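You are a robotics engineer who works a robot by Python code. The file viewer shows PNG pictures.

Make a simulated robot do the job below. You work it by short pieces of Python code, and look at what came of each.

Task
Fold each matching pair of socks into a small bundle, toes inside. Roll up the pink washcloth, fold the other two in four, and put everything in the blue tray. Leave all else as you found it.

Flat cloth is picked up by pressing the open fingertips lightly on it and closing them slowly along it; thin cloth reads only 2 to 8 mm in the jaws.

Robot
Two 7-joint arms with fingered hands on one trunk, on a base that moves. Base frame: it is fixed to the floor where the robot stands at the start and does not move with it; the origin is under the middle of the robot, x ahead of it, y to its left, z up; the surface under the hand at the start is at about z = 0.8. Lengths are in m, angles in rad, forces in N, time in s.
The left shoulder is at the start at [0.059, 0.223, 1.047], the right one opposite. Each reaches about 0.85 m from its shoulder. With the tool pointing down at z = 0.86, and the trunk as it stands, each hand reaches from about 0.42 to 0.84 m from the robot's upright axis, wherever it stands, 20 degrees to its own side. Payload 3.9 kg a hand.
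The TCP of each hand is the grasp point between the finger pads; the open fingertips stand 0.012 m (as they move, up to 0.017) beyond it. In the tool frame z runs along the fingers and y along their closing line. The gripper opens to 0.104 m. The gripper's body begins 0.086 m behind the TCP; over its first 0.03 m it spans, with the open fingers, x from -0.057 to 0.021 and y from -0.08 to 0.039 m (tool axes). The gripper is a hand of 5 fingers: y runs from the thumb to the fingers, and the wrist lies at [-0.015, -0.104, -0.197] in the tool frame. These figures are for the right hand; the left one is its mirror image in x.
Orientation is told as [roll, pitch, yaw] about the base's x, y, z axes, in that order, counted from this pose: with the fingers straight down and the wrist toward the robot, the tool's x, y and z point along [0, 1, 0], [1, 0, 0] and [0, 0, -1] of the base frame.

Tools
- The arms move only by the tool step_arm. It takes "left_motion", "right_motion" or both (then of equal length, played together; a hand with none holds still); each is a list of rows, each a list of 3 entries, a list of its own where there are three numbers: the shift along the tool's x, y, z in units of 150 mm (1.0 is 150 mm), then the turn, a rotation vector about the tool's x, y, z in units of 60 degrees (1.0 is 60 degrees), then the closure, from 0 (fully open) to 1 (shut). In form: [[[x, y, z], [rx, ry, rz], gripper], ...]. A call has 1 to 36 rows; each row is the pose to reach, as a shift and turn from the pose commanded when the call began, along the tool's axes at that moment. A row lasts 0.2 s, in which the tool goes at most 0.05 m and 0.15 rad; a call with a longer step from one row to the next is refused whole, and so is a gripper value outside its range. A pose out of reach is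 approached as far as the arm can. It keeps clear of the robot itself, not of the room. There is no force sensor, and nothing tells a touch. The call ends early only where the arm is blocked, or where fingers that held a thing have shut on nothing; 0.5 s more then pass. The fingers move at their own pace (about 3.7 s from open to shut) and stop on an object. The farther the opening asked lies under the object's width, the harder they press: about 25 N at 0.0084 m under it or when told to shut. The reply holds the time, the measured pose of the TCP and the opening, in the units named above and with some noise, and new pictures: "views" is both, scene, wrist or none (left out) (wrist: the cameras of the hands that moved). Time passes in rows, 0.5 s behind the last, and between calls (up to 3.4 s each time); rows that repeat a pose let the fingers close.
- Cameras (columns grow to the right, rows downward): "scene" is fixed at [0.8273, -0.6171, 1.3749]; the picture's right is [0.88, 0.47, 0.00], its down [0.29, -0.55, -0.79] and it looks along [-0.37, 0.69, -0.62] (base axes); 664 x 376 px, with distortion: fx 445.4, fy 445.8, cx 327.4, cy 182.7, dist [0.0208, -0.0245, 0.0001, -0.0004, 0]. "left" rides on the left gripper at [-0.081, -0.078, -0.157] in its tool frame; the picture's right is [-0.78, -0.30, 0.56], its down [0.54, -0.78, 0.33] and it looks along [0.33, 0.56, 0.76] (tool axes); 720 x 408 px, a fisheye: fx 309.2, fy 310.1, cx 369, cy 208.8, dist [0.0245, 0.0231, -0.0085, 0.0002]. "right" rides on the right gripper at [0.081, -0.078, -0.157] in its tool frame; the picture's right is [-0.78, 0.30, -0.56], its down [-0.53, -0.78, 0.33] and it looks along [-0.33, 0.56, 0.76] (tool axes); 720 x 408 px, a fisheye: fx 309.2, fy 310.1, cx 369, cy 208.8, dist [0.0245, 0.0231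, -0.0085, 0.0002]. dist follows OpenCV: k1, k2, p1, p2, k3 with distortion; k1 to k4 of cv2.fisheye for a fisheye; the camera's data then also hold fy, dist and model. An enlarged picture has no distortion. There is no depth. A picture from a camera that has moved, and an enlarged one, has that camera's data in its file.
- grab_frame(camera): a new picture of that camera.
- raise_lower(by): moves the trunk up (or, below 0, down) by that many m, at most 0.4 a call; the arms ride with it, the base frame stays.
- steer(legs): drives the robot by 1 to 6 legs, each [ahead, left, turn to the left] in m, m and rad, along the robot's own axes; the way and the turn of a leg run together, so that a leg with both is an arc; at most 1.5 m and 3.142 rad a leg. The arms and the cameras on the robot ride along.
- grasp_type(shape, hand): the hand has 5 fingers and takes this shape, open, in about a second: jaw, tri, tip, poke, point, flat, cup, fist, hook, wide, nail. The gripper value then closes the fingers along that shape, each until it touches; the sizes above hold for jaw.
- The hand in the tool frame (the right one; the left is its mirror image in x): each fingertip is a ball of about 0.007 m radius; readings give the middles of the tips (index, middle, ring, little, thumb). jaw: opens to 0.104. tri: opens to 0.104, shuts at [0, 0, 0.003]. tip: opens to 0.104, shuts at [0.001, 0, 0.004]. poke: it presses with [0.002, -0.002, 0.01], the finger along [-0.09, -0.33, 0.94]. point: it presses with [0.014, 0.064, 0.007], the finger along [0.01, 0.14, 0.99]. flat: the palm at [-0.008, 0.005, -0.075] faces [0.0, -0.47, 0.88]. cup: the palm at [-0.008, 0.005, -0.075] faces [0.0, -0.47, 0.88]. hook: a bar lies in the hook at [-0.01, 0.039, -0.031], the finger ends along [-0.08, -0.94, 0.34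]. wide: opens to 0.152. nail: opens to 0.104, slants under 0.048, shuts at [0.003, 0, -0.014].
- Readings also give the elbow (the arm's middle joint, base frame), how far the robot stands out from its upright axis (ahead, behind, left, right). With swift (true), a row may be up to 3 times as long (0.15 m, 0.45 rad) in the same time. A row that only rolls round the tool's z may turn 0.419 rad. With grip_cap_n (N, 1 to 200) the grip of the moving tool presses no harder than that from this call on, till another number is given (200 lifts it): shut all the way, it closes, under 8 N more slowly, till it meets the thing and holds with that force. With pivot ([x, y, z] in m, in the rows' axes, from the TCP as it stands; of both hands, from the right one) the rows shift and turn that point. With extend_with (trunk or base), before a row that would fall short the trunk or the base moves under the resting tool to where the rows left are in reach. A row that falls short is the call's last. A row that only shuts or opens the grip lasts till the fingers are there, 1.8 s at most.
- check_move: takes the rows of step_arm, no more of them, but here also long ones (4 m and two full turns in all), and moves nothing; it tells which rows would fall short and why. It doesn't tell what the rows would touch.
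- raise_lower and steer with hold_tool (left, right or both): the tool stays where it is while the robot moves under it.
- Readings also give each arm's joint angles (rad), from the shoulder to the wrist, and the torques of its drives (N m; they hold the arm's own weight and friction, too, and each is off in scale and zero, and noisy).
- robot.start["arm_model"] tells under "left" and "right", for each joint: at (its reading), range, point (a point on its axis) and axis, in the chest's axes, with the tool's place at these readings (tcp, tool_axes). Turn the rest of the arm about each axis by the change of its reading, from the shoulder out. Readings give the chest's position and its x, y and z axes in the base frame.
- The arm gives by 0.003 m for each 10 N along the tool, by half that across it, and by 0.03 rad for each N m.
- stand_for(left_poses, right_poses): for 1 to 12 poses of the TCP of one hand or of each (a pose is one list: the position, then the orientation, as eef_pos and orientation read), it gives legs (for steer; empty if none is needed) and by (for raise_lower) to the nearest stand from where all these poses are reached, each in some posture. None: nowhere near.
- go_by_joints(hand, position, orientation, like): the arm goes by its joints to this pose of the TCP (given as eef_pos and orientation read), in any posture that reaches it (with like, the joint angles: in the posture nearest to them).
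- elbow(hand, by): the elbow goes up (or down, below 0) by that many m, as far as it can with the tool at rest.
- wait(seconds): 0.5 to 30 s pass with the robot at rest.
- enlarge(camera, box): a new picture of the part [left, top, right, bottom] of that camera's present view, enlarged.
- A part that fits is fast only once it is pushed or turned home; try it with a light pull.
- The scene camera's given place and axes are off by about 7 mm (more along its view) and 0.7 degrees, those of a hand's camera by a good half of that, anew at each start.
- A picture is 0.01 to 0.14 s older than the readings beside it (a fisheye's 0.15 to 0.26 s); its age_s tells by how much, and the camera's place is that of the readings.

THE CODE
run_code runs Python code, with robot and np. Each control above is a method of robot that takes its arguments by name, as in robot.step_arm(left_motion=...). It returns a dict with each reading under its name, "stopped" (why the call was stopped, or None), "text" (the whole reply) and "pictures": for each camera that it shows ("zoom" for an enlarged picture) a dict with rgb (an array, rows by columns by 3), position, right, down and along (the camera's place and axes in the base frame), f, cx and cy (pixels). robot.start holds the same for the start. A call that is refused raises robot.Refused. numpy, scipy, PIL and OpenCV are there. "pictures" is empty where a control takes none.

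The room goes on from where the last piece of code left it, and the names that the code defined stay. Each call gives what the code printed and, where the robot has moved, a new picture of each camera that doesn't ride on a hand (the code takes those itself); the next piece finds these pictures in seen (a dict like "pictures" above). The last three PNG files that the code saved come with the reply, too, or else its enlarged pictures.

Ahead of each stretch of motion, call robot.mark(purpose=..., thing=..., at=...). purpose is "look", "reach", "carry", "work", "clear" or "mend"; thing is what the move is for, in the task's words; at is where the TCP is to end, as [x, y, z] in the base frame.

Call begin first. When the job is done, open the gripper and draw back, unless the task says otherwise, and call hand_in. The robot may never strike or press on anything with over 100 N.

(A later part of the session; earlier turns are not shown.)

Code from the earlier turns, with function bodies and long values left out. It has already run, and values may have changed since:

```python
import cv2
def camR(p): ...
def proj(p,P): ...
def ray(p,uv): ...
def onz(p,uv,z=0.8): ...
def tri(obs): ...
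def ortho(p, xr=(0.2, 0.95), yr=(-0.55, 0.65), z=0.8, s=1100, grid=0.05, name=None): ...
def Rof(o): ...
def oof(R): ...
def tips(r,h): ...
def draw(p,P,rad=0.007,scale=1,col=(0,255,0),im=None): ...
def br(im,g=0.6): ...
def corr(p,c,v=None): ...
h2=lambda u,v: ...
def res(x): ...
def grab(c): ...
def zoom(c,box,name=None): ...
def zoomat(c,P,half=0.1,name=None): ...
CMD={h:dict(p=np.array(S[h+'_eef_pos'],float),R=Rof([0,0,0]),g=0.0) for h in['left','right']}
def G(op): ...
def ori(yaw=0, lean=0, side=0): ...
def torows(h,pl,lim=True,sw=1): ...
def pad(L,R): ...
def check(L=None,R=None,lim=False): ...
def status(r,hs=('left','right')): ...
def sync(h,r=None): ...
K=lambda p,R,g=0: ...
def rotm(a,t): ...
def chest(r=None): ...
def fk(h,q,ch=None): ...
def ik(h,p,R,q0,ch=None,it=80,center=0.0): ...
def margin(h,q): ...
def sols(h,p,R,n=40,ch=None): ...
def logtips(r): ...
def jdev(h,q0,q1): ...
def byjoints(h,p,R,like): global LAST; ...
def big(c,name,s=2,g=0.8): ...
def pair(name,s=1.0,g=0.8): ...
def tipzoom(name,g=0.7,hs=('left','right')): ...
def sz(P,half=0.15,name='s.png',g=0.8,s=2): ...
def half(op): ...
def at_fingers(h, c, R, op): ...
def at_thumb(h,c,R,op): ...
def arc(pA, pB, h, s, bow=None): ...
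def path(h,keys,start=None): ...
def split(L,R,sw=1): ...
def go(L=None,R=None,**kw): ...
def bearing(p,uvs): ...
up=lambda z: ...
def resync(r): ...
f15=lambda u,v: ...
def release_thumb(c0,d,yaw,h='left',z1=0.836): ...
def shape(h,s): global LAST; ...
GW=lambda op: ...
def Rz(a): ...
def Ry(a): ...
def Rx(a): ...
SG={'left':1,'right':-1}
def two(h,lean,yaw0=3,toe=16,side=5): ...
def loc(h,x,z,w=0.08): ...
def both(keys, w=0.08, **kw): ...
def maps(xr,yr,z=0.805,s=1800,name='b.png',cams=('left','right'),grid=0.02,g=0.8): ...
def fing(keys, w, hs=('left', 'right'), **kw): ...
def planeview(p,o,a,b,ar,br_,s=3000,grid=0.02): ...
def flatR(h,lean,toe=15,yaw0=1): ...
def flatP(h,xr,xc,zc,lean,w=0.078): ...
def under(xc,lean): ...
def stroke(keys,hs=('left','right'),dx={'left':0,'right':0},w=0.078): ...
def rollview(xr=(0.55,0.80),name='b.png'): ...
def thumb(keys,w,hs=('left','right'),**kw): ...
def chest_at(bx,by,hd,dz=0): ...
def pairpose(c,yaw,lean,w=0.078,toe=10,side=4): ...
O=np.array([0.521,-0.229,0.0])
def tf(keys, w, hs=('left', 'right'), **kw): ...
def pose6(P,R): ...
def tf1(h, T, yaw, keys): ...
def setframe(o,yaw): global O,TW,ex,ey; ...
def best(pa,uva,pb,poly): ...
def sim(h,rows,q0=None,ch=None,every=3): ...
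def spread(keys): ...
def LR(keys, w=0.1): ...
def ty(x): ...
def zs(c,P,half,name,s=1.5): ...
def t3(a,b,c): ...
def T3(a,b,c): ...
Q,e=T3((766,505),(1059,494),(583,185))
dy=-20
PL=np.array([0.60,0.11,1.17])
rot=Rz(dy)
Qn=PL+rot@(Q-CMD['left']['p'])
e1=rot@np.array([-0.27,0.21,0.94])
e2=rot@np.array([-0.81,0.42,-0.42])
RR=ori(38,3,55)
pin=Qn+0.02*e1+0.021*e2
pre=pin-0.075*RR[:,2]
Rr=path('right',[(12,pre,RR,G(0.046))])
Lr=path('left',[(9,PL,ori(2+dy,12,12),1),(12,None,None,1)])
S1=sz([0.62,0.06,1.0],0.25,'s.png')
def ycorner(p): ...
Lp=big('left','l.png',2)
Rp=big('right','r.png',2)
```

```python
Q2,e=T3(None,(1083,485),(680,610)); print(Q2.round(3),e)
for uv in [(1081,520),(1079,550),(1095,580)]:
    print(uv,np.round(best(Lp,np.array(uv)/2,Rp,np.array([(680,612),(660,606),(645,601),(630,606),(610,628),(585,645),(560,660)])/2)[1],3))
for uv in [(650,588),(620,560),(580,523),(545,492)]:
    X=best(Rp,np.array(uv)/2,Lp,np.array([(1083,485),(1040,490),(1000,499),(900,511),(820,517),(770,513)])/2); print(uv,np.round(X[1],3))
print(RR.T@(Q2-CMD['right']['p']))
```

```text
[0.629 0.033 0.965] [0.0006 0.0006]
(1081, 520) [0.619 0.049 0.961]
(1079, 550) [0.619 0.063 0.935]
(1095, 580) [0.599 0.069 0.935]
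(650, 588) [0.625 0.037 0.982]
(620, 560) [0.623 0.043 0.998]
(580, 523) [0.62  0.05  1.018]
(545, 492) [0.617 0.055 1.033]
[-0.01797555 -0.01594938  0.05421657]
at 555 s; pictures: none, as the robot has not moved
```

```python
e1=np.array([-0.16,0.30,0.94]); e2=np.array([-0.42,0.84,-0.34])
RR=ori(30,1,55); pin=Q2+0.0195*e1+0.021*e2-RR@np.array([0,0,0.003])
print(pin.round(3),RR.T@(Q2-pin),RR.T@e1,RR.T@e2)
Rr=path('right',[(3,pin-0.038*RR[:,2],ori(33,2,55),G(0.046)),(7,pin,RR,G(0.042)),(8,None,None,G(0.03))])+[K(pin,RR,1)]
robot.mark(purpose='reach',thing='yellow washcloth, second corner',at=list(map(float,pin)))
r=go(R=Rr,grip_cap_n=15)
Lp=big('left','l.png',2); Rp=big('right','r.png',2); zr=zoom('right',[290,210,420,340],'z.png')
```

```text
[0.618 0.055 0.978] [-0.02423731 -0.00159974 -0.01215101] [ 0.9646278   0.02783946 -0.26061115] [0.25843202 0.05032694 0.96347293]
right [0.6187 0.0541 0.9774] err mm [ 0.3 -0.4 -0.5] rot [-0.001  0.001  0.   ] open 0.0 q [ 2.26  0.59 -2.29  1.51  0.15  0.56  2.82] tq [16.45, -1.62, 6.75, -2.72, 0.51, -0.11, -0.09]
t 559.7 stopped None chest [0.0719, 0.045, 1.0513]
at 560 s; pictures: scene, l.png, r.png, z.png
```

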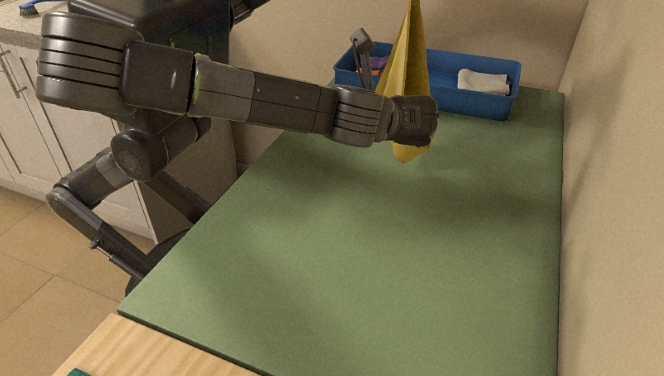

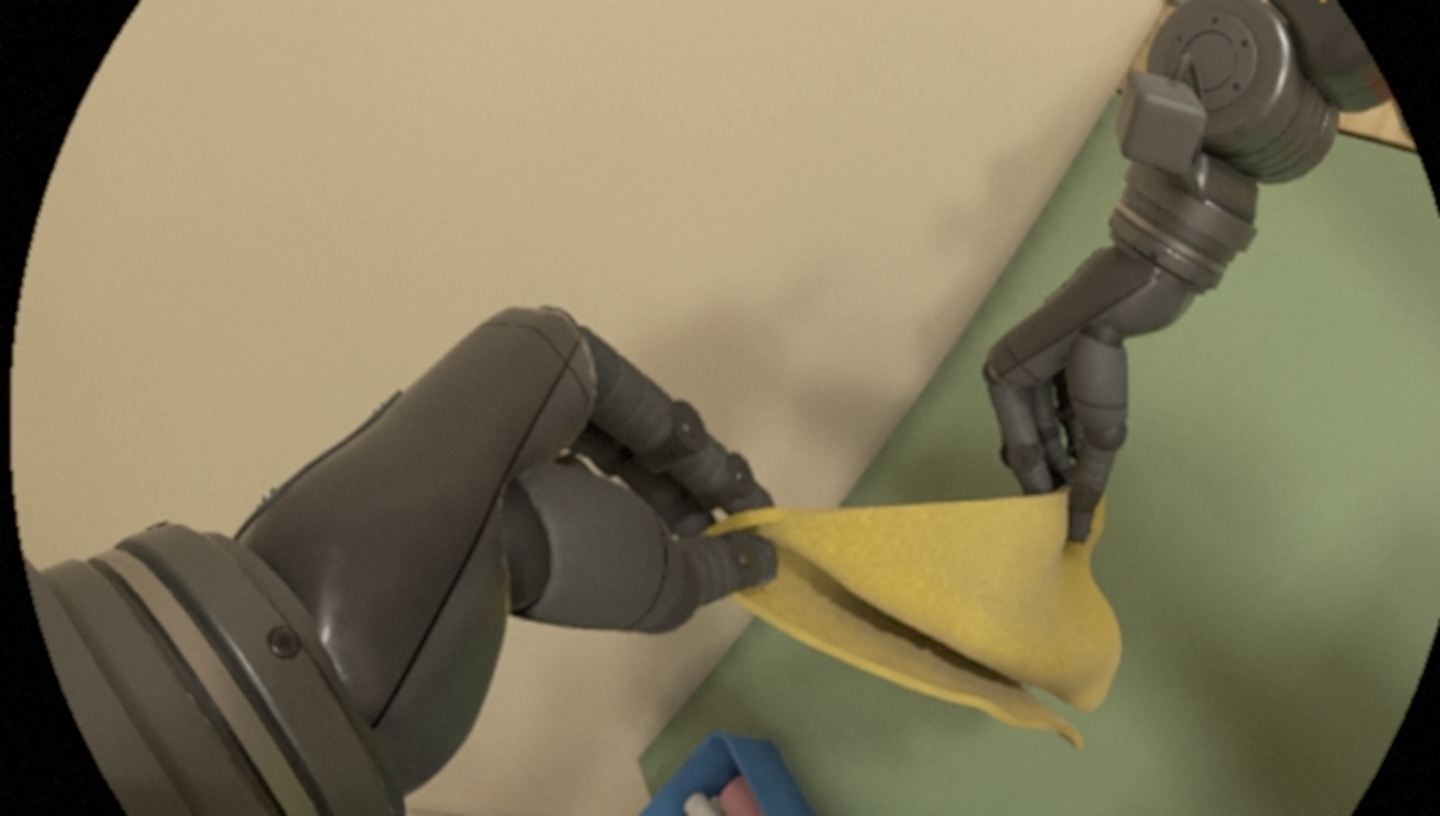

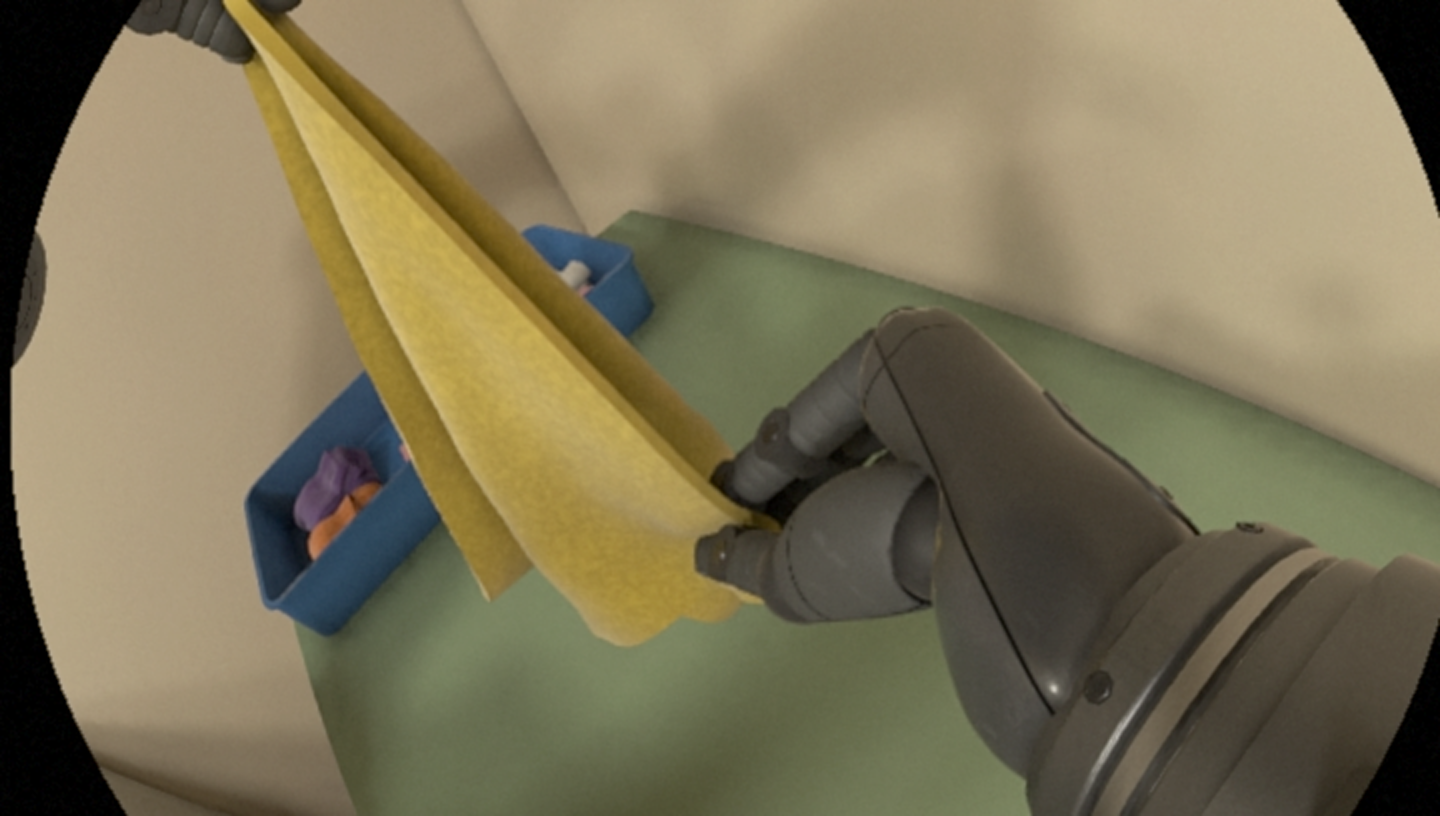

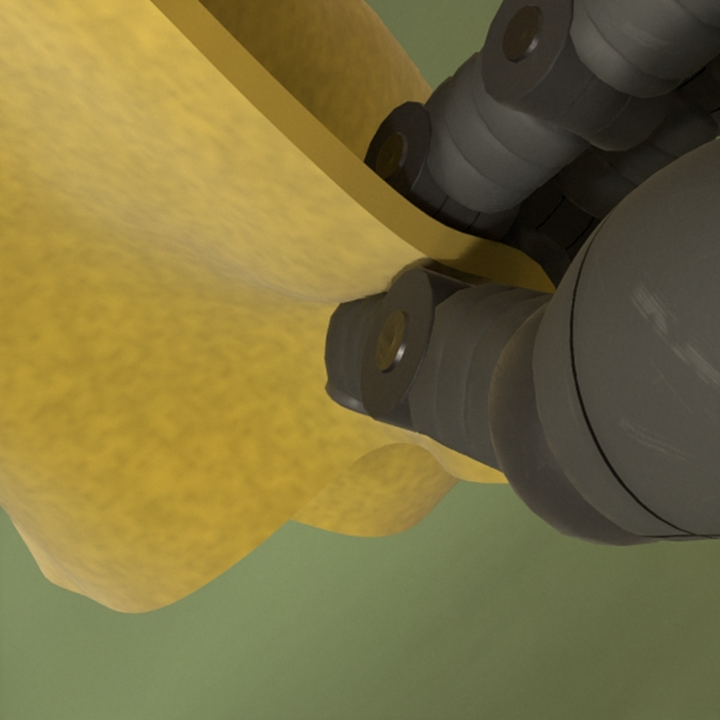

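```python
setframe((0.66,0.02),4)
pl,pr=spread([(8,(0.625,0.055,1.085),42,100,0.19),(18,O+up(1.075),0,94,0.199)])
Ro=path('right',[(18,None,ori(4,0,14),1)]); Lo=path('left',[(18,None,ori(4,0,-4),1)])
Lr=[(pl[i],Lo[i][1],1) for i in range(18)]; Rr=[(pr[i],Ro[i][1],1) for i in range(18)]
sim('left',Lr,every=6); sim('right',Rr,every=2)
r=check(L=Lr,R=Rr)
Ro=path('right',[(7,None,ori(-5,10,62),1),(18,None,ori(4,0,14),1)]); Rr=[(pr[i],Ro[i][1],1) for i in range(18)]
sim('right',Rr,every=2)
r=check(L=Lr,R=Rr)
```

```text
left 6 e=0.000 [ 2.25  0.35 -1.32  1.45  1.32 -1.59  0.82] elb [0.36 0.38 1.2 ] wr [0.48 0.14 1.34] cam [0.49 0.04 1.29]
left 12 e=0.000 [ 2.19  0.34 -1.34  1.4   1.32 -1.59  0.92] elb [0.37 0.38 1.18] wr [0.51 0.14 1.31] cam [0.53 0.05 1.27]
left 18 e=0.000 [ 2.1   0.31 -1.37  1.32  1.3  -1.55  1.03] elb [0.39 0.37 1.16] wr [0.55 0.14 1.27] cam [0.58 0.04 1.24]
right 2 e=0.000 [ 2.37  0.58 -2.38  1.52  0.11  0.55  2.88] elb [ 0.37 -0.33  1.2 ] wr [ 0.6  -0.16  1.1 ] cam [ 0.59 -0.06  1.15]
right 4 e=0.000 [ 2.47  0.56 -2.47  1.54  0.07  0.54  2.95] elb [ 0.36 -0.32  1.22] wr [ 0.6  -0.16  1.13] cam [ 0.58 -0.06  1.17]
right 6 e=0.014 [ 2.57  0.52 -2.55  1.55  0.07  0.54  2.98] elb [ 0.34 -0.31  1.25] wr [ 0.59 -0.16  1.16] cam [ 0.58 -0.07  1.18]
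right 8 e=0.068 [ 2.67  0.48 -2.55  1.57  0.04  0.54  2.98] elb [ 0.33 -0.3   1.27] wr [ 0.57 -0.15  1.2 ] cam [ 0.58 -0.07  1.2 ]
right 10 e=0.121 [ 2.76  0.44 -2.55  1.59  0.02  0.53  2.98] elb [ 0.31 -0.29  1.29] wr [ 0.55 -0.13  1.23] cam [ 0.58 -0.06  1.21]
right 12 e=0.172 [ 2.85  0.39 -2.55  1.62 -0.    0.52  2.98] elb [ 0.29 -0.28  1.31] wr [ 0.53 -0.11  1.26] cam [ 0.58 -0.06  1.22]
right 14 e=0.219 [ 2.93  0.33 -2.55  1.65 -0.01  0.52  2.98] elb [ 0.27 -0.26  1.33] wr [ 0.51 -0.08  1.28] cam [ 0.58 -0.06  1.23]
right 16 e=0.247 [ 2.95  0.28 -2.55  1.65 -0.03  0.52  2.98] elb [ 0.26 -0.24  1.34] wr [ 0.5  -0.06  1.28] cam [ 0.58 -0.05  1.24]
right 18 e=0.274 [ 2.95  0.22 -2.55  1.65 -0.04  0.52  2.98] elb [ 0.26 -0.23  1.34] wr [ 0.49 -0.04  1.28] cam [ 0.59 -0.04  1.25]
right hand would fall short: row 7, 8, 9, 10, 11, 12, 13, 14, 15, 16, 17, 18 (row 7: joint 3, 7 at its end (1 is at the shoulder); short by 0.008 m and 0.052 rad; another posture of the arm reaches the last pose; with extend_with the robot looks for a place from which the rows are in reach)
left fingertips at the last pose, as now bent (base frame): [[0.66, 0.113, 1.07], [0.655, 0.132, 1.07], [0.65, 0.149, 1.072], [0.652, 0.165, 1.083], [0.644, 0.118, 1.071]]
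right fingertips at the last pose, as now bent (base frame): [[0.669, -0.072, 1.072], [0.67, -0.089, 1.067], [0.668, -0.107, 1.068], [0.672, -0.124, 1.076], [0.659, -0.08, 1.071]]
right 2 e=0.000 [ 2.31  0.7  -2.3   1.66  0.17  0.34  2.82] elb [ 0.37 -0.36  1.17] wr [ 0.58 -0.16  1.08] cam [ 0.57 -0.07  1.14]
right 4 e=0.000 [ 2.35  0.79 -2.3   1.8   0.19  0.12  2.83] elb [ 0.35 -0.38  1.17] wr [ 0.55 -0.17  1.08] cam [ 0.55 -0.09  1.14]
right 6 e=0.000 [ 2.37  0.87 -2.27  1.93  0.2  -0.12  2.84] elb [ 0.33 -0.4   1.16] wr [ 0.52 -0.18  1.08] cam [ 0.53 -0.1   1.14]
right 8 e=0.000 [ 2.51  0.83 -2.4   1.95  0.29 -0.17  2.81] elb [ 0.32 -0.4   1.19] wr [ 0.51 -0.18  1.1 ] cam [ 0.53 -0.1   1.16]
right 10 e=0.067 [ 2.75  0.66 -2.55  1.9   0.45 -0.02  2.77] elb [ 0.3  -0.36  1.26] wr [ 0.51 -0.16  1.16] cam [ 0.54 -0.09  1.18]
right 12 e=0.175 [ 2.91  0.52 -2.55  1.88  0.24  0.13  2.98] elb [ 0.26 -0.32  1.31] wr [ 0.48 -0.12  1.23] cam [ 0.55 -0.08  1.21]
right 14 e=0.223 [ 2.95  0.4  -2.55  1.82  0.17  0.27  2.98] elb [ 0.26 -0.28  1.32] wr [ 0.48 -0.09  1.25] cam [ 0.56 -0.07  1.22]
right 16 e=0.253 [ 2.95  0.31 -2.55  1.74  0.07  0.4   2.98] elb [ 0.26 -0.25  1.33] wr [ 0.49 -0.07  1.26] cam [ 0.57 -0.06  1.24]
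right 18 e=0.274 [ 2.95  0.22 -2.55  1.65 -0.04  0.52  2.98] elb [ 0.26 -0.23  1.34] wr [ 0.49 -0.04  1.28] cam [ 0.59 -0.04  1.25]
every row is in reach
left fingertips at the last pose, as now bent (base frame): [[0.66, 0.113, 1.07], [0.655, 0.132, 1.07], [0.65, 0.149, 1.072], [0.652, 0.165, 1.083], [0.644, 0.118, 1.071]]
right fingertips at the last pose, as now bent (base frame): [[0.669, -0.072, 1.072], [0.67, -0.089, 1.067], [0.668, -0.107, 1.068], [0.672, -0.124, 1.076], [0.659, -0.08, 1.071]]
at 560 s; pictures: scene
```

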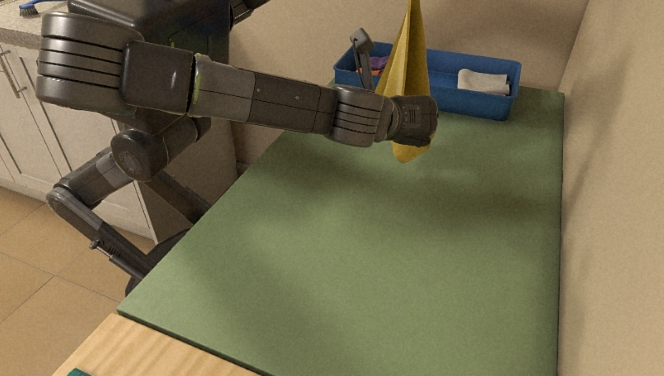

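```python
Ro=path('right',[(7,None,ori(-10,10,60),1),(12,None,ori(-10,4,38),1),(18,None,ori(4,0,14),1)]); Rr=[(pr[i],Ro[i][1],1) for i in range(18)]
r=check(L=Lr,R=Rr)
if 'every row' in r['text']:
    robot.mark(purpose='work',thing='yellow washcloth: spread it between the hands',at=list(map(float,pr[-1])))
    r=go(L=Lr,R=Rr)
    S1=sz([0.64,0.02,0.96],0.3,'s.png'); Lp,Rp=pair('p.png',1.25)
```

```text
every row is in reach
left fingertips at the last pose, as now bent (base frame): [[0.66, 0.113, 1.07], [0.655, 0.132, 1.07], [0.65, 0.149, 1.072], [0.652, 0.165, 1.083], [0.644, 0.118, 1.071]]
right fingertips at the last pose, as now bent (base frame): [[0.669, -0.072, 1.072], [0.67, -0.089, 1.067], [0.668, -0.107, 1.068], [0.672, -0.124, 1.076], [0.659, -0.08, 1.071]]
left [0.6535 0.1212 1.0744] err mm [ 0.4  1.9 -0.6] rot [-0.002  0.002 -0.007] open 0.0 q [ 2.11  0.32 -1.39  1.33  1.32 -1.54  1.02] tq [15.14, 2.42, 6.02, -1.39, -0.71, 0.14, -0.02]
right [ 0.6675 -0.0799  1.0742] err mm [ 0.6 -0.6 -0.8] rot [0.002 0.    0.002] open 0.0 q [ 2.5   0.66 -2.03  1.48  1.85 -1.04  0.85] tq [14.78, -2.94, 6.46, -3.93, -0.47, 0.59, -0.13]
t 564.6 stopped None chest [0.0723, 0.0449, 1.0509]
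at 566 s; pictures: scene, s.png, p.png
```

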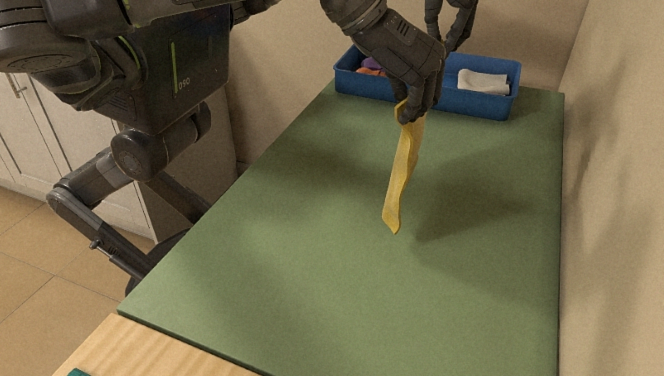

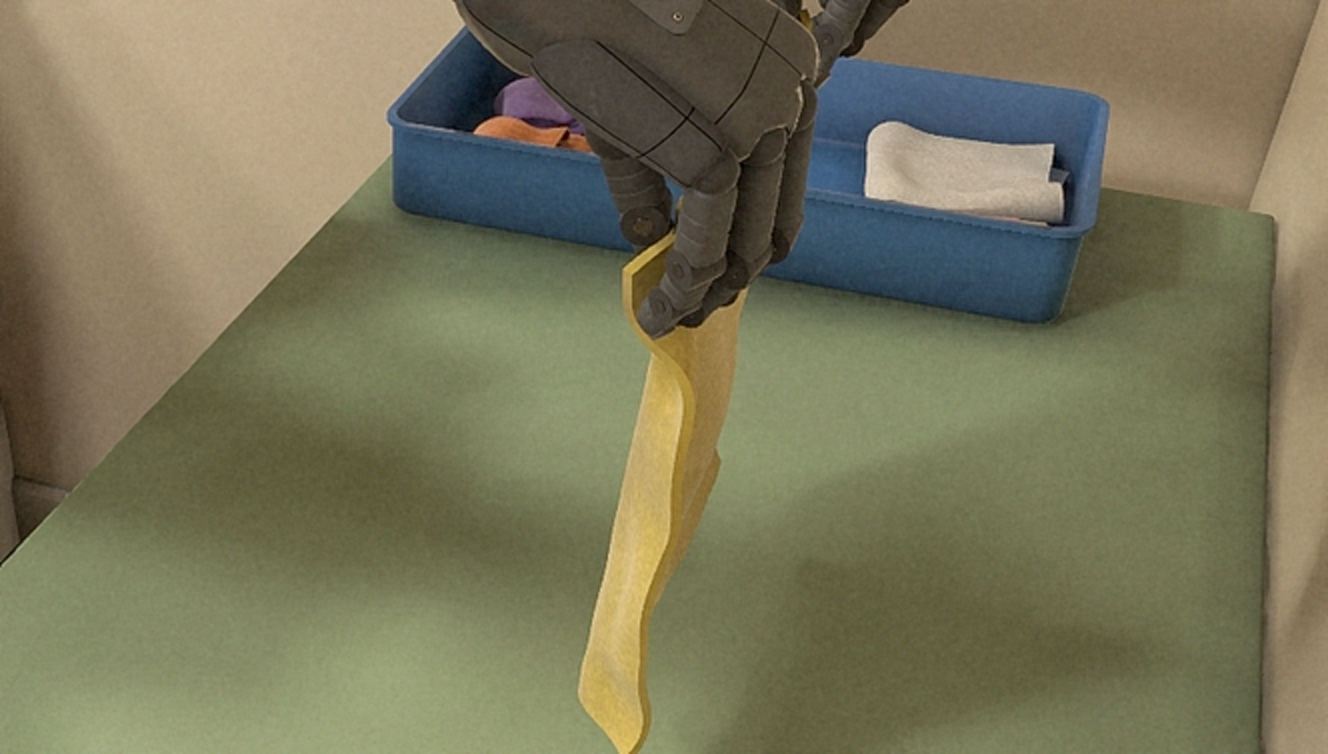

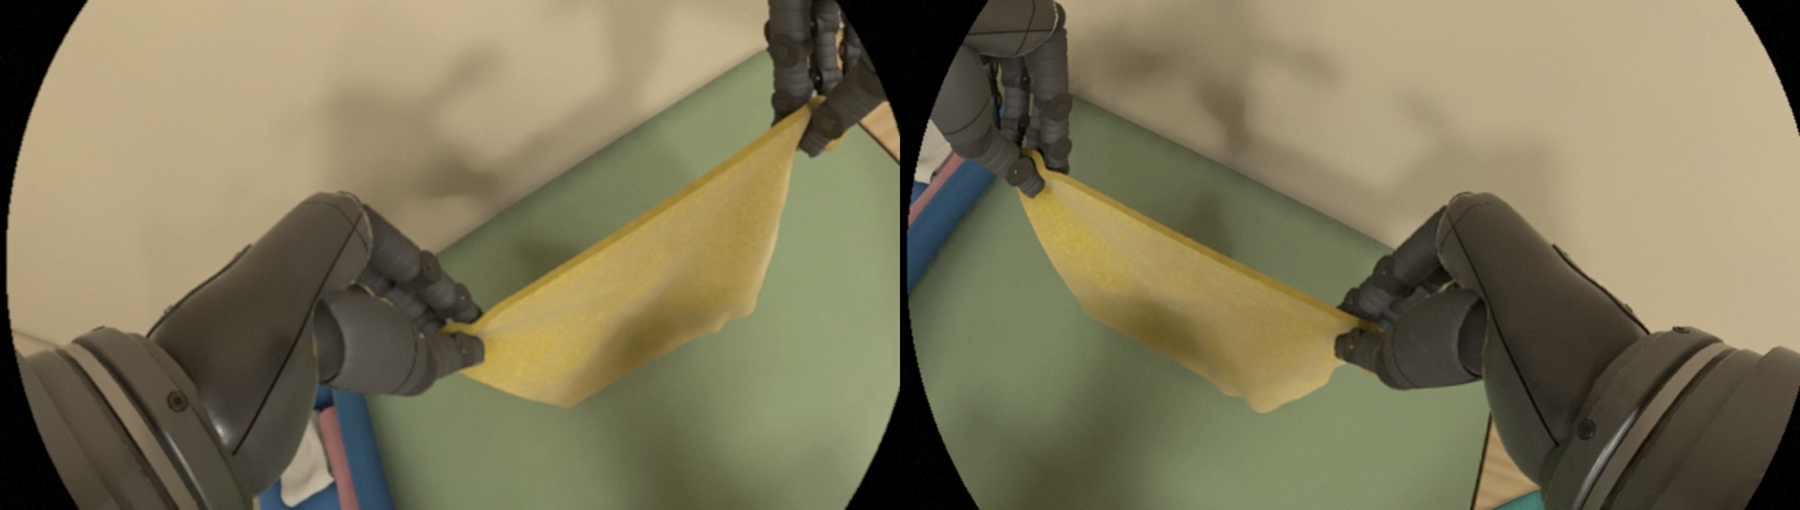

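```python
C,e=tri([(S1,np.array((718,455))/2),(Rp,np.array((1088-900,316))/1.25),(Lp,np.array((567,406))/1.25)]); print('C',C.round(3),np.round(e,4))
m=LR([(4,-0.010,1.034,-0.010,1.034,ori(4,1,-6),ori(4,1,14)),(8,-0.068,1.002,-0.068,1.002,ori(4,3,-8),ori(4,3,14)),(15,-0.166,0.930,-0.166,0.930,ori(4,0,-10),ori(4,0,14))],w=0.0985)
sim('left',m['L'],every=5); sim('right',m['R'],every=5)
r=check(**m)
if 'every row' in r['text'] and abs(C[2]-0.845)<0.015:
    robot.mark(purpose='work',thing='yellow washcloth: lay its lower half on the mat',at=list(map(float,m['L'][-1][0])))
    r=go(**m)
    S1=sz([0.57,0.02,0.86],0.28,'s.png'); Lp,Rp=pair('p.png',1.25)
    maps((0.44,0.72),(-0.16,0.2),z=0.805,s=1600,name='b.png',cams=('left','right','scene'))
```

```text
C [0.634 0.14  0.842] [0.0046 0.0046 0.0034]
left 5 e=0.000 [ 2.03  0.4  -1.41  1.55  1.25 -1.48  1.19] elb [0.38 0.4  1.13] wr [0.52 0.15 1.22] cam [0.56 0.05 1.19]
left 10 e=0.000 [ 1.98  0.53 -1.42  1.95  1.19 -1.52  1.47] elb [0.37 0.44 1.11] wr [0.44 0.15 1.17] cam [0.47 0.05 1.15]
left 15 e=0.000 [ 1.91  0.57 -1.45  2.21  1.14 -1.55  1.7 ] elb [0.37 0.45 1.09] wr [0.38 0.15 1.12] cam [0.41 0.05 1.1 ]
right 5 e=0.000 [ 2.5   0.73 -2.1   1.68  1.71 -0.93  1.01] elb [ 0.33 -0.37  1.21] wr [ 0.54 -0.15  1.21] cam [ 0.56 -0.04  1.2 ]
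right 10 e=0.000 [ 2.59  0.89 -2.18  2.07  1.49 -0.91  1.29] elb [ 0.3  -0.41  1.2 ] wr [ 0.46 -0.16  1.16] cam [ 0.48 -0.05  1.15]
right 15 e=0.000 [ 2.59  0.99 -2.25  2.33  1.32 -0.94  1.5 ] elb [ 0.28 -0.43  1.18] wr [ 0.4  -0.16  1.12] cam [ 0.42 -0.05  1.1 ]
every row is in reach
left fingertips at the last pose, as now bent (base frame): [[0.494, 0.1, 0.926], [0.489, 0.119, 0.924], [0.485, 0.136, 0.925], [0.486, 0.153, 0.934], [0.479, 0.106, 0.926]]
right fingertips at the last pose, as now bent (base frame): [[0.504, -0.082, 0.927], [0.505, -0.099, 0.922], [0.502, -0.117, 0.923], [0.506, -0.135, 0.931], [0.493, -0.091, 0.926]]
left [0.4875 0.1088 0.9299] err mm [-0.   2.1 -0.1] rot [0.001 0.002 0.001] open 0.0 q [ 1.9   0.58 -1.43  2.21  1.14 -1.57  1.68] tq [11.28, 0.79, 5.76, -1.65, -0.76, 0.1, 0.02]
right [ 0.5015 -0.0905  0.93  ] err mm [ 0.2 -0.7  0. ] rot [ 0.004 -0.002 -0.004] open 0.0 q [ 2.48  1.03 -2.11  2.33  1.31 -1.02  1.47] tq [9.67, -4.83, 5.9, -2.42, -0.48, 0.41, -0.1]
t 571.2 stopped None chest [0.0714, 0.0449, 1.0495]
at 572 s; pictures: scene, s.png, p.png, b.png
```

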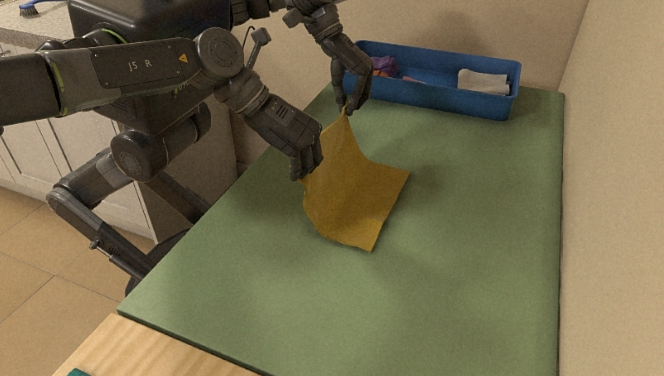

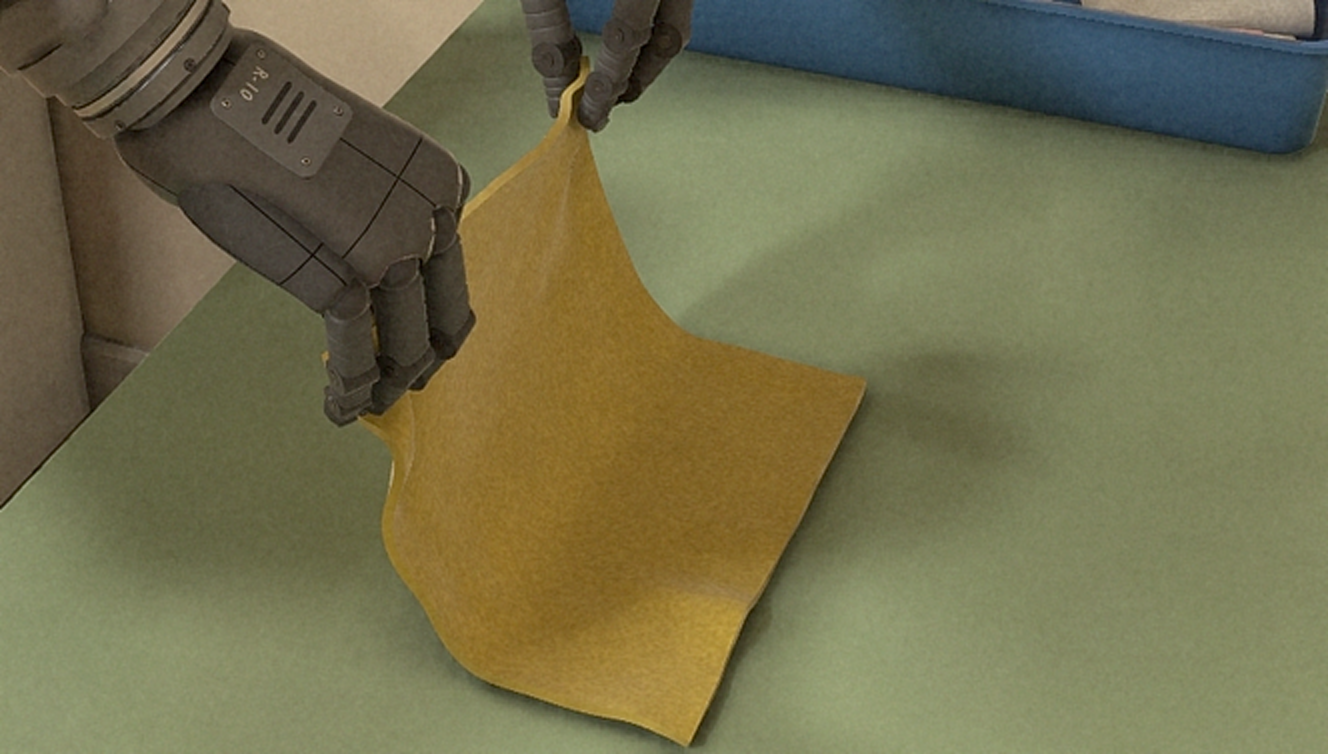

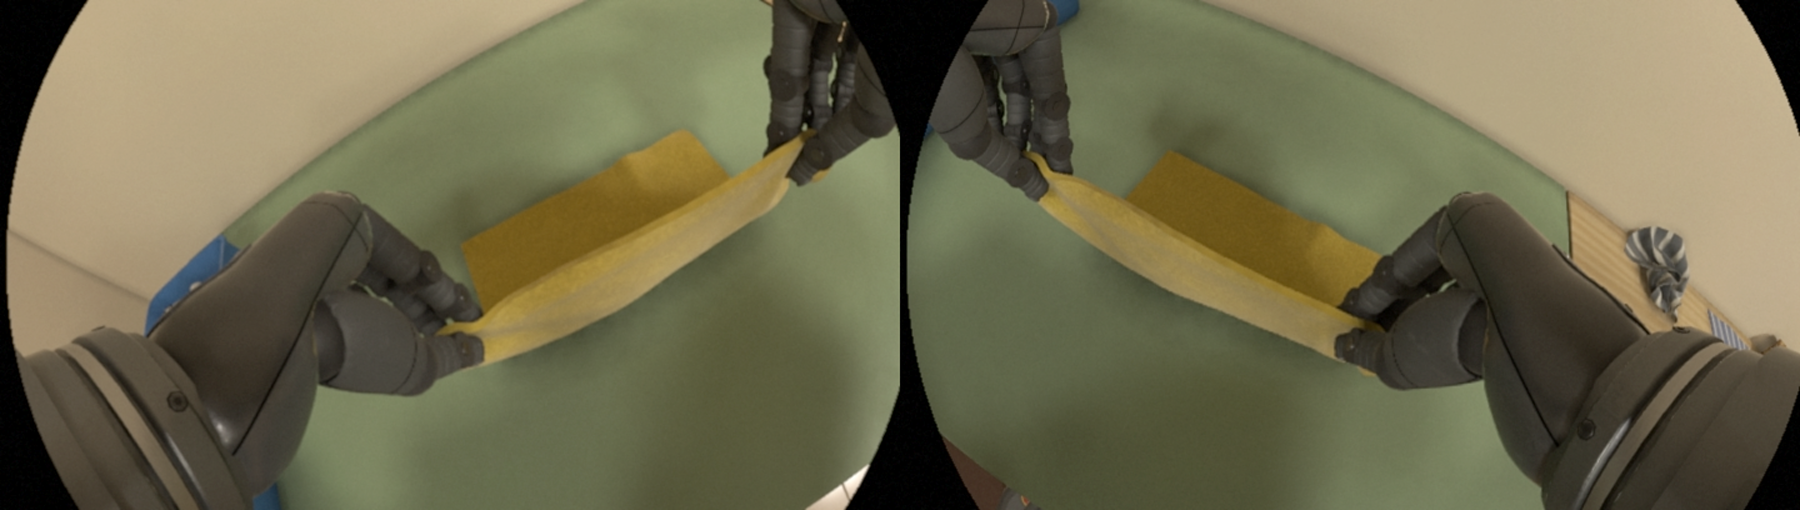

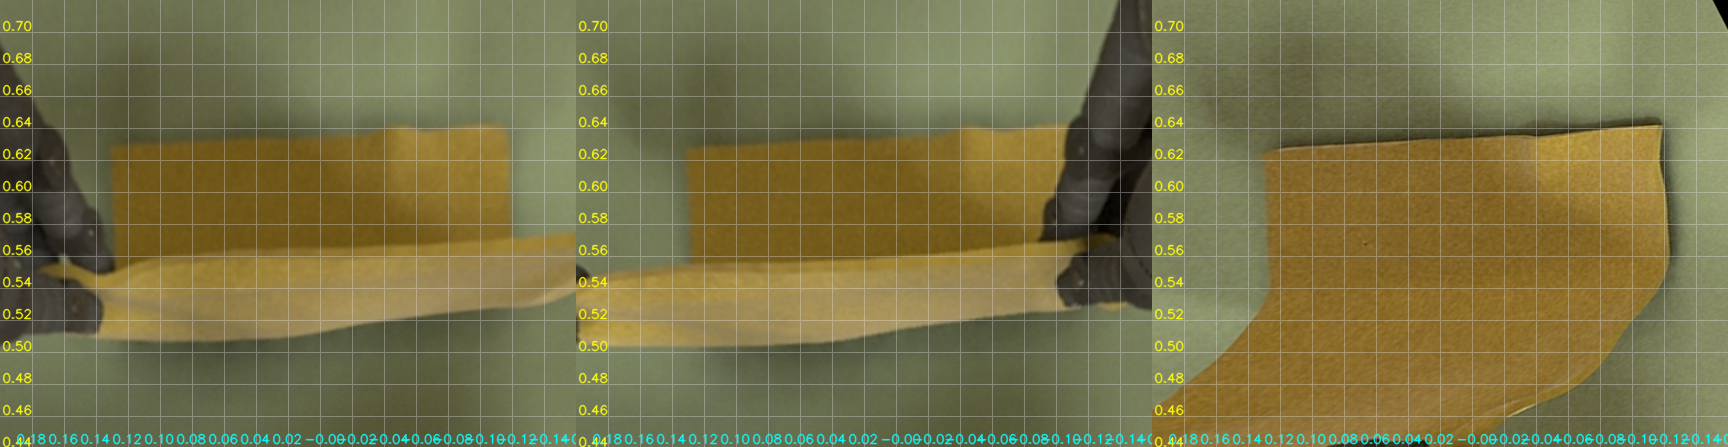

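```python
def foldpath(h,xs,ys):
    sg=SG[h]; Z=(0.901,0.885,0.853,0.828); Ln=(-6,-16,-26,-32); Sd=(12,12,11,10)
    return path(h,[(t,(x,y,z),ori(3.5,l,-sg*s),1) for t,x,y,z,l,s in zip((4,8,12,15),xs,ys,Z,Ln,Sd)])
Lr=foldpath('left',(0.502,0.542,0.584,0.605),(0.103,0.103,0.104,0.105))
Rr=foldpath('right',(0.515,0.554,0.595,0.616),(-0.094,-0.094,-0.093,-0.092))
sim('left',Lr,every=5); sim('right',Rr,every=5)
r=check(L=Lr,R=Rr)
if 'every row' in r['text']:
    robot.mark(purpose='work',thing='yellow washcloth: fold it in half',at=list(map(float,Lr[-1][0])))
    r=go(L=Lr,R=Rr)
    S1=sz([0.57,0.02,0.83],0.24,'s.png'); Lp,Rp=pair('p.png',1.25)
    maps((0.44,0.72),(-0.16,0.2),z=0.81,s=1600,name='b.png',cams=('left','right','scene'))
```

```text
left 5 e=0.000 [ 1.81  0.56 -1.45  2.05  1.2  -1.47  1.57] elb [0.37 0.45 1.06] wr [0.43 0.15 1.1 ] cam [0.46 0.05 1.08]
left 10 e=0.000 [ 1.76  0.46 -1.45  1.66  1.38 -1.43  1.3 ] elb [0.39 0.42 1.05] wr [0.53 0.16 1.09] cam [0.56 0.05 1.06]
left 15 e=0.000 [ 1.7   0.31 -1.47  1.25  1.5  -1.47  1.03] elb [0.41 0.37 1.03] wr [0.61 0.15 1.05] cam [0.63 0.05 1.01]
right 5 e=0.000 [ 2.4   0.94 -2.14  2.17  1.44 -0.99  1.35] elb [ 0.31 -0.42  1.16] wr [ 0.45 -0.15  1.1 ] cam [ 0.47 -0.05  1.08]
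right 10 e=0.000 [ 2.25  0.78 -2.12  1.78  1.75 -1.02  1.03] elb [ 0.36 -0.38  1.15] wr [ 0.55 -0.15  1.09] cam [ 0.56 -0.05  1.06]
right 15 e=0.000 [ 2.06  0.6  -2.09  1.39  1.95 -1.14  0.77] elb [ 0.4  -0.33  1.12] wr [ 0.63 -0.14  1.05] cam [ 0.64 -0.04  1.01]
every row is in reach
left fingertips at the last pose, as now bent (base frame): [[0.608, 0.098, 0.821], [0.603, 0.116, 0.822], [0.6, 0.134, 0.824], [0.606, 0.151, 0.83], [0.595, 0.104, 0.829]]
right fingertips at the last pose, as now bent (base frame): [[0.617, -0.085, 0.824], [0.615, -0.103, 0.82], [0.614, -0.12, 0.824], [0.623, -0.137, 0.83], [0.607, -0.093, 0.828]]
left [0.6041 0.1063 0.8277] err mm [-0.9  1.3 -0.3] rot [-0.007  0.     0.001] open 0.0 q [ 1.7   0.33 -1.48  1.28  1.51 -1.45  1.04] tq [15.58, 1.29, 6.09, 0.29, -0.1, 0.26, 0.04]
right [ 0.6164 -0.0925  0.8274] err mm [ 0.4 -0.5 -0.6] rot [-0.003  0.    -0.001] open 0.0 q [ 2.05  0.61 -2.06  1.41  1.92 -1.15  0.79] tq [16.8, -1.37, 6.86, -2.12, 0.07, 0.11, -0.07]
t 575.5 stopped None chest [0.0725, 0.0451, 1.051]
at 577 s; pictures: scene, s.png, p.png, b.png
```

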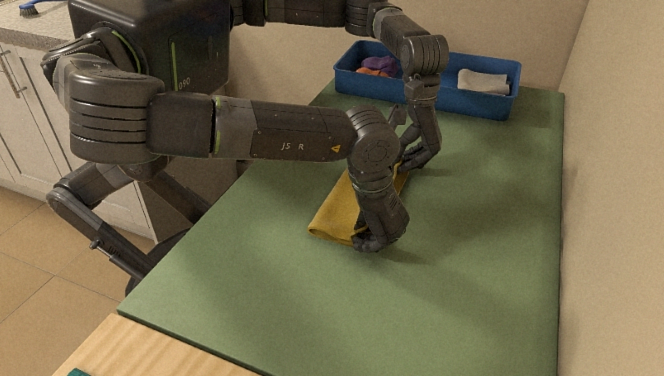

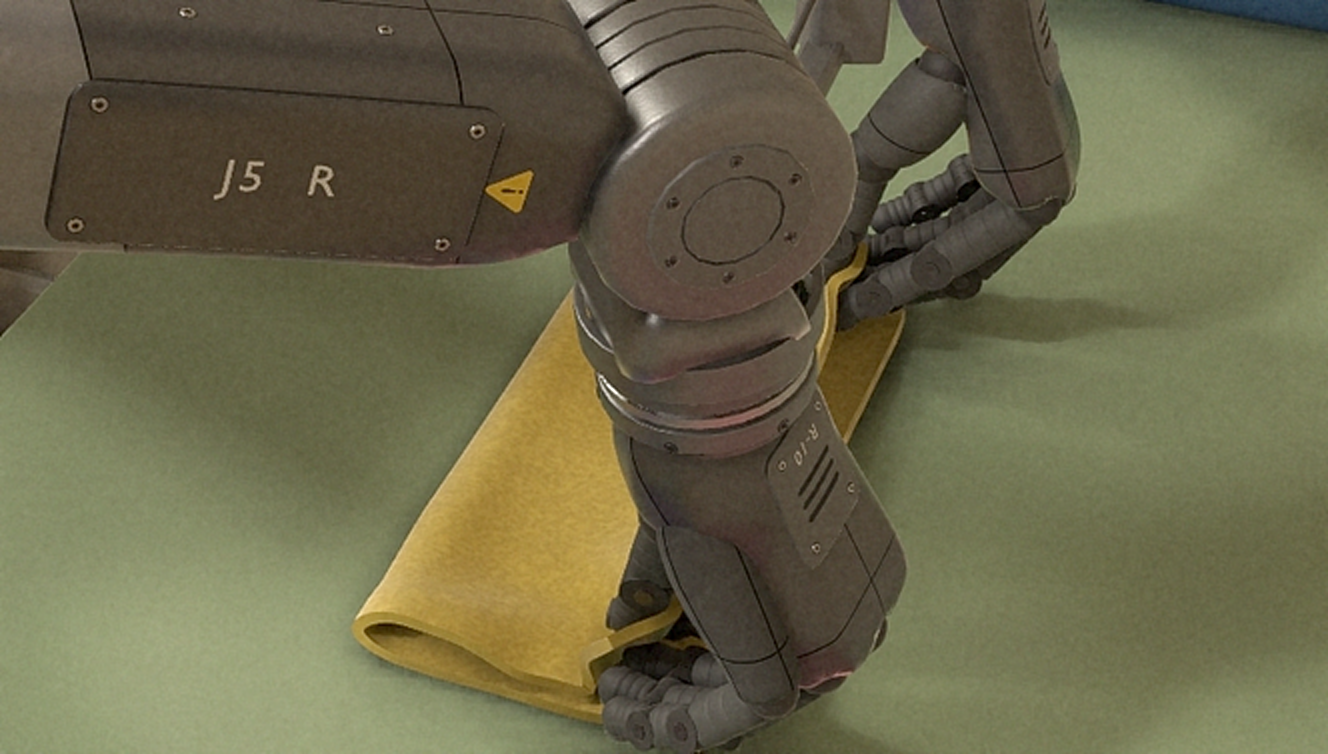

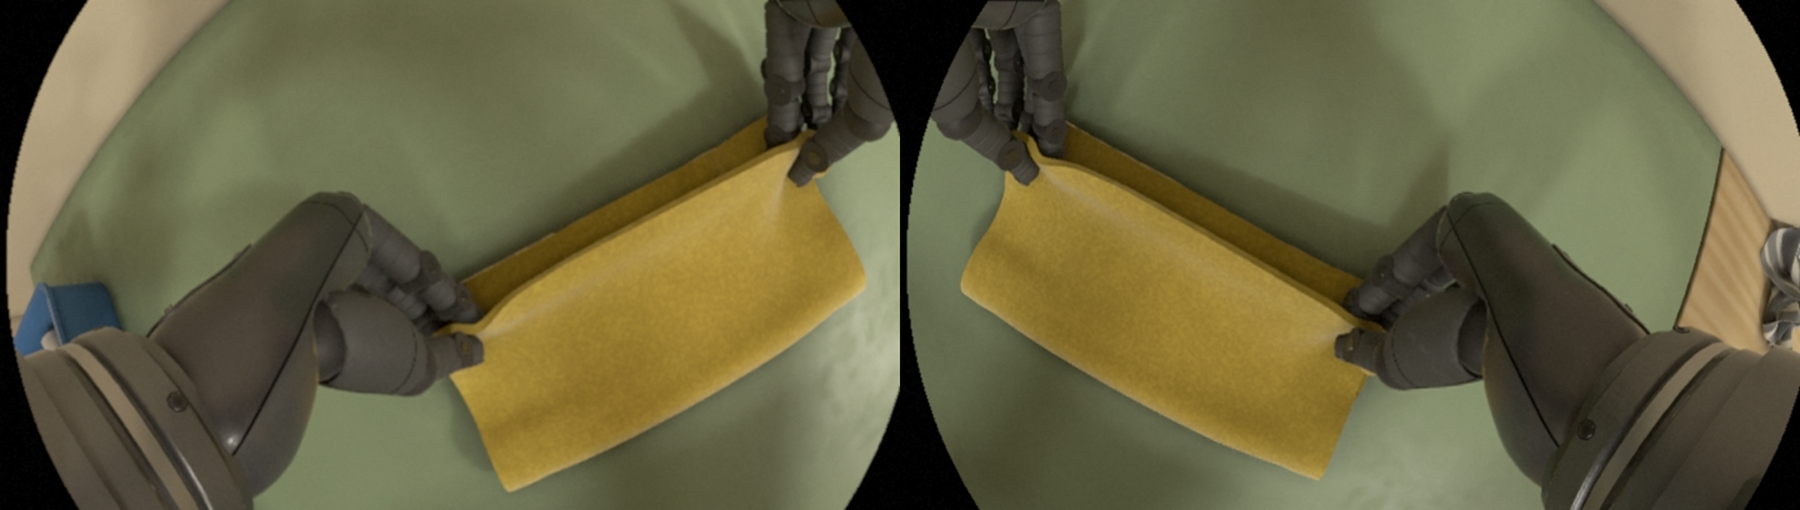

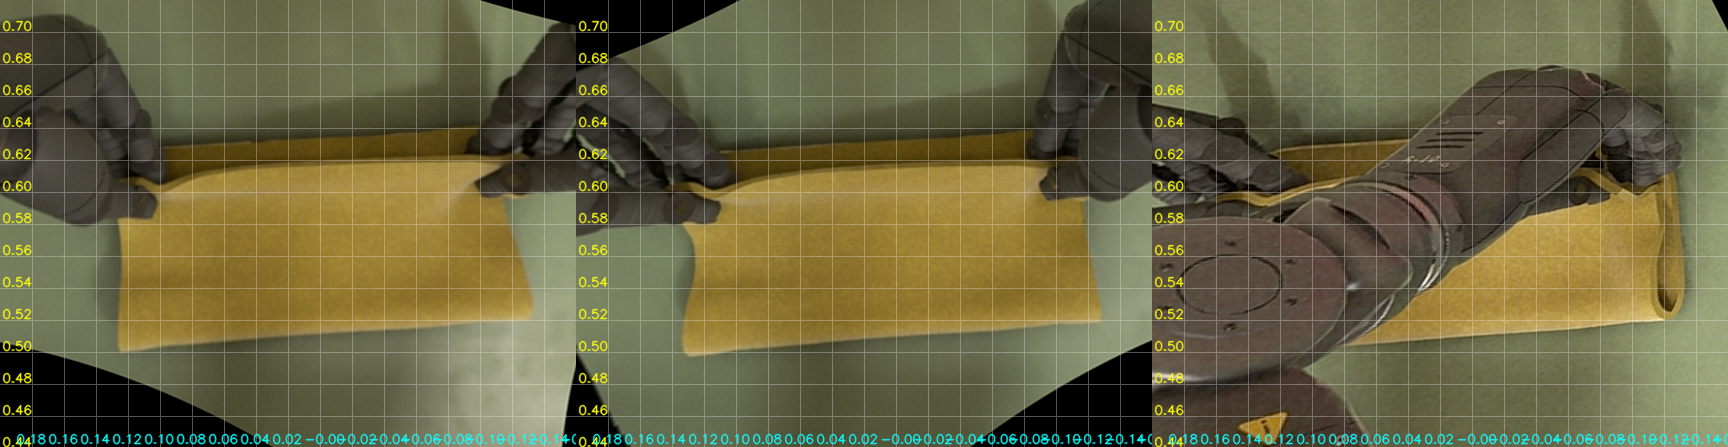

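```python
Rl=CMD['left']['R']; Rr_=CMD['right']['R']; pl=CMD['left']['p']; pr=CMD['right']['p']; A=np.array
Lr=path('left',[(2,pl+A([0.007,0.001,0.001]),Rl,1),(7,pl+A([0.010,0.001,0.005]),Rl,G(0.026)),(11,pl+A([0.04,0.008,0.018]),Rl,G(0.034)),(15,pl+A([0.046,0.0,0.07]),ori(-12,-22,-6),G(0.05)),(27,(0.57,0.008,0.90),ori(-86.5,1.5,0),G(0.072))])
Rr=path('right',[(2,pr+A([0.003,-0.0,0.001]),Rr_,1),(7,pr+A([0.006,-0.001,0.005]),Rr_,G(0.026)),(11,pr+A([0.036,-0.010,0.018]),Rr_,G(0.034)),(15,pr+A([0.036,-0.04,0.07]),ori(8,-22,8),G(0.05)),(27,(0.54,-0.26,0.96),ori(25,10,0),G(0.07))])
sim('left',Lr,every=9); sim('right',Rr,every=9)
r=check(L=Lr,R=Rr)
if 'every row' in r['text']:
    robot.mark(purpose='clear',thing='yellow washcloth',at=list(map(float,Lr[14][0])))
    r=go(L=Lr[:15],R=Rr[:15])
    robot.mark(purpose='reach',thing='yellow washcloth, middle of the strip',at=list(map(float,Lr[-1][0])))
    r=go(L=Lr[15:],R=Rr[15:])
    S1=sz([0.57,0.01,0.82],0.22,'s.png'); Lp,Rp=pair('p.png',1.25)
    maps((0.44,0.72),(-0.16,0.2),z=0.81,s=1600,name='b.png',cams=('left','right','scene'))
```

```text
left 9 e=0.000 [ 1.72  0.26 -1.47  1.12  1.53 -1.47  0.94] elb [0.41 0.36 1.04] wr [0.64 0.16 1.06] cam [0.66 0.06 1.02]
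left 18 e=0.000 [ 1.78  0.26 -1.4   1.19  1.52 -1.36  0.38] elb [0.41 0.36 1.06] wr [0.62 0.15 1.11] cam [0.58 0.05 1.08]
left 27 e=0.000 [ 1.64  0.26 -1.24  1.39  1.72 -1.25 -0.49] elb [0.41 0.36 1.02] wr [0.58 0.12 1.09] cam [0.48 0.08 1.05]
right 9 e=0.000 [ 2.03  0.57 -2.04  1.28  1.96 -1.19  0.71] elb [ 0.41 -0.32  1.12] wr [ 0.65 -0.14  1.06] cam [ 0.66 -0.04  1.02]
right 18 e=0.000 [ 2.25  0.84 -2.03  1.56  1.78 -1.1   0.57] elb [ 0.35 -0.39  1.15] wr [ 0.59 -0.21  1.13] cam [ 0.59 -0.11  1.1 ]
right 27 e=0.000 [ 2.47  1.52 -2.    2.1   1.56 -1.01  0.27] elb [ 0.18 -0.5   1.06] wr [ 0.42 -0.33  1.14] cam [ 0.41 -0.23  1.1 ]
every row is in reach
left fingertips at the last pose, as now bent (base frame): [[0.562, 0.003, 0.895], [0.581, 0.008, 0.896], [0.598, 0.012, 0.9], [0.613, 0.011, 0.912], [0.568, 0.018, 0.896]]
right fingertips at the last pose, as now bent (base frame): [[0.54, -0.252, 0.957], [0.548, -0.269, 0.956], [0.551, -0.286, 0.96], [0.558, -0.299, 0.972], [0.534, -0.264, 0.955]]
left [0.6509 0.1067 0.8976] err mm [-0.1  1.7 -0.4] rot [-0.003  0.003 -0.   ] open 0.0494 q [ 1.81  0.23 -1.42  1.11  1.48 -1.48  0.65] tq [16.57, 1.77, 6.4, -0.18, -0.11, 0.46, 0.03]
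right [ 0.6524 -0.1325  0.8977] err mm [ 0.4 -0.5 -0.3] rot [0.    0.002 0.001] open 0.0497 q [ 2.18  0.68 -2.05  1.38  1.9  -1.17  0.61] tq [16.65, -1.57, 6.52, -2.06, -0.08, 0.38, -0.06]
t 581.8 stopped None chest [0.0732, 0.0449, 1.05]
left [0.5699 0.0096 0.8996] err mm [-0.1  1.6 -0.4] rot [ 0.002  0.004 -0.   ] open 0.0706 q [ 1.63  0.26 -1.22  1.4   1.71 -1.26 -0.49] tq [15.45, 0.47, 6.96, 1.32, 0.37, 0.71, -0.01]
right [ 0.5396 -0.2604  0.9598] err mm [-0.4 -0.4 -0.2] rot [-0.002  0.001 -0.004] open 0.0688 q [ 2.47  1.52 -1.99  2.11  1.55 -1.02  0.28] tq [8.0, -6.79, 7.37, -1.21, -0.11, 0.82, -0.07]
t 585.5 stopped None chest [0.0714, 0.0437, 1.0507]
at 586 s; pictures: scene, s.png, p.png, b.png
```

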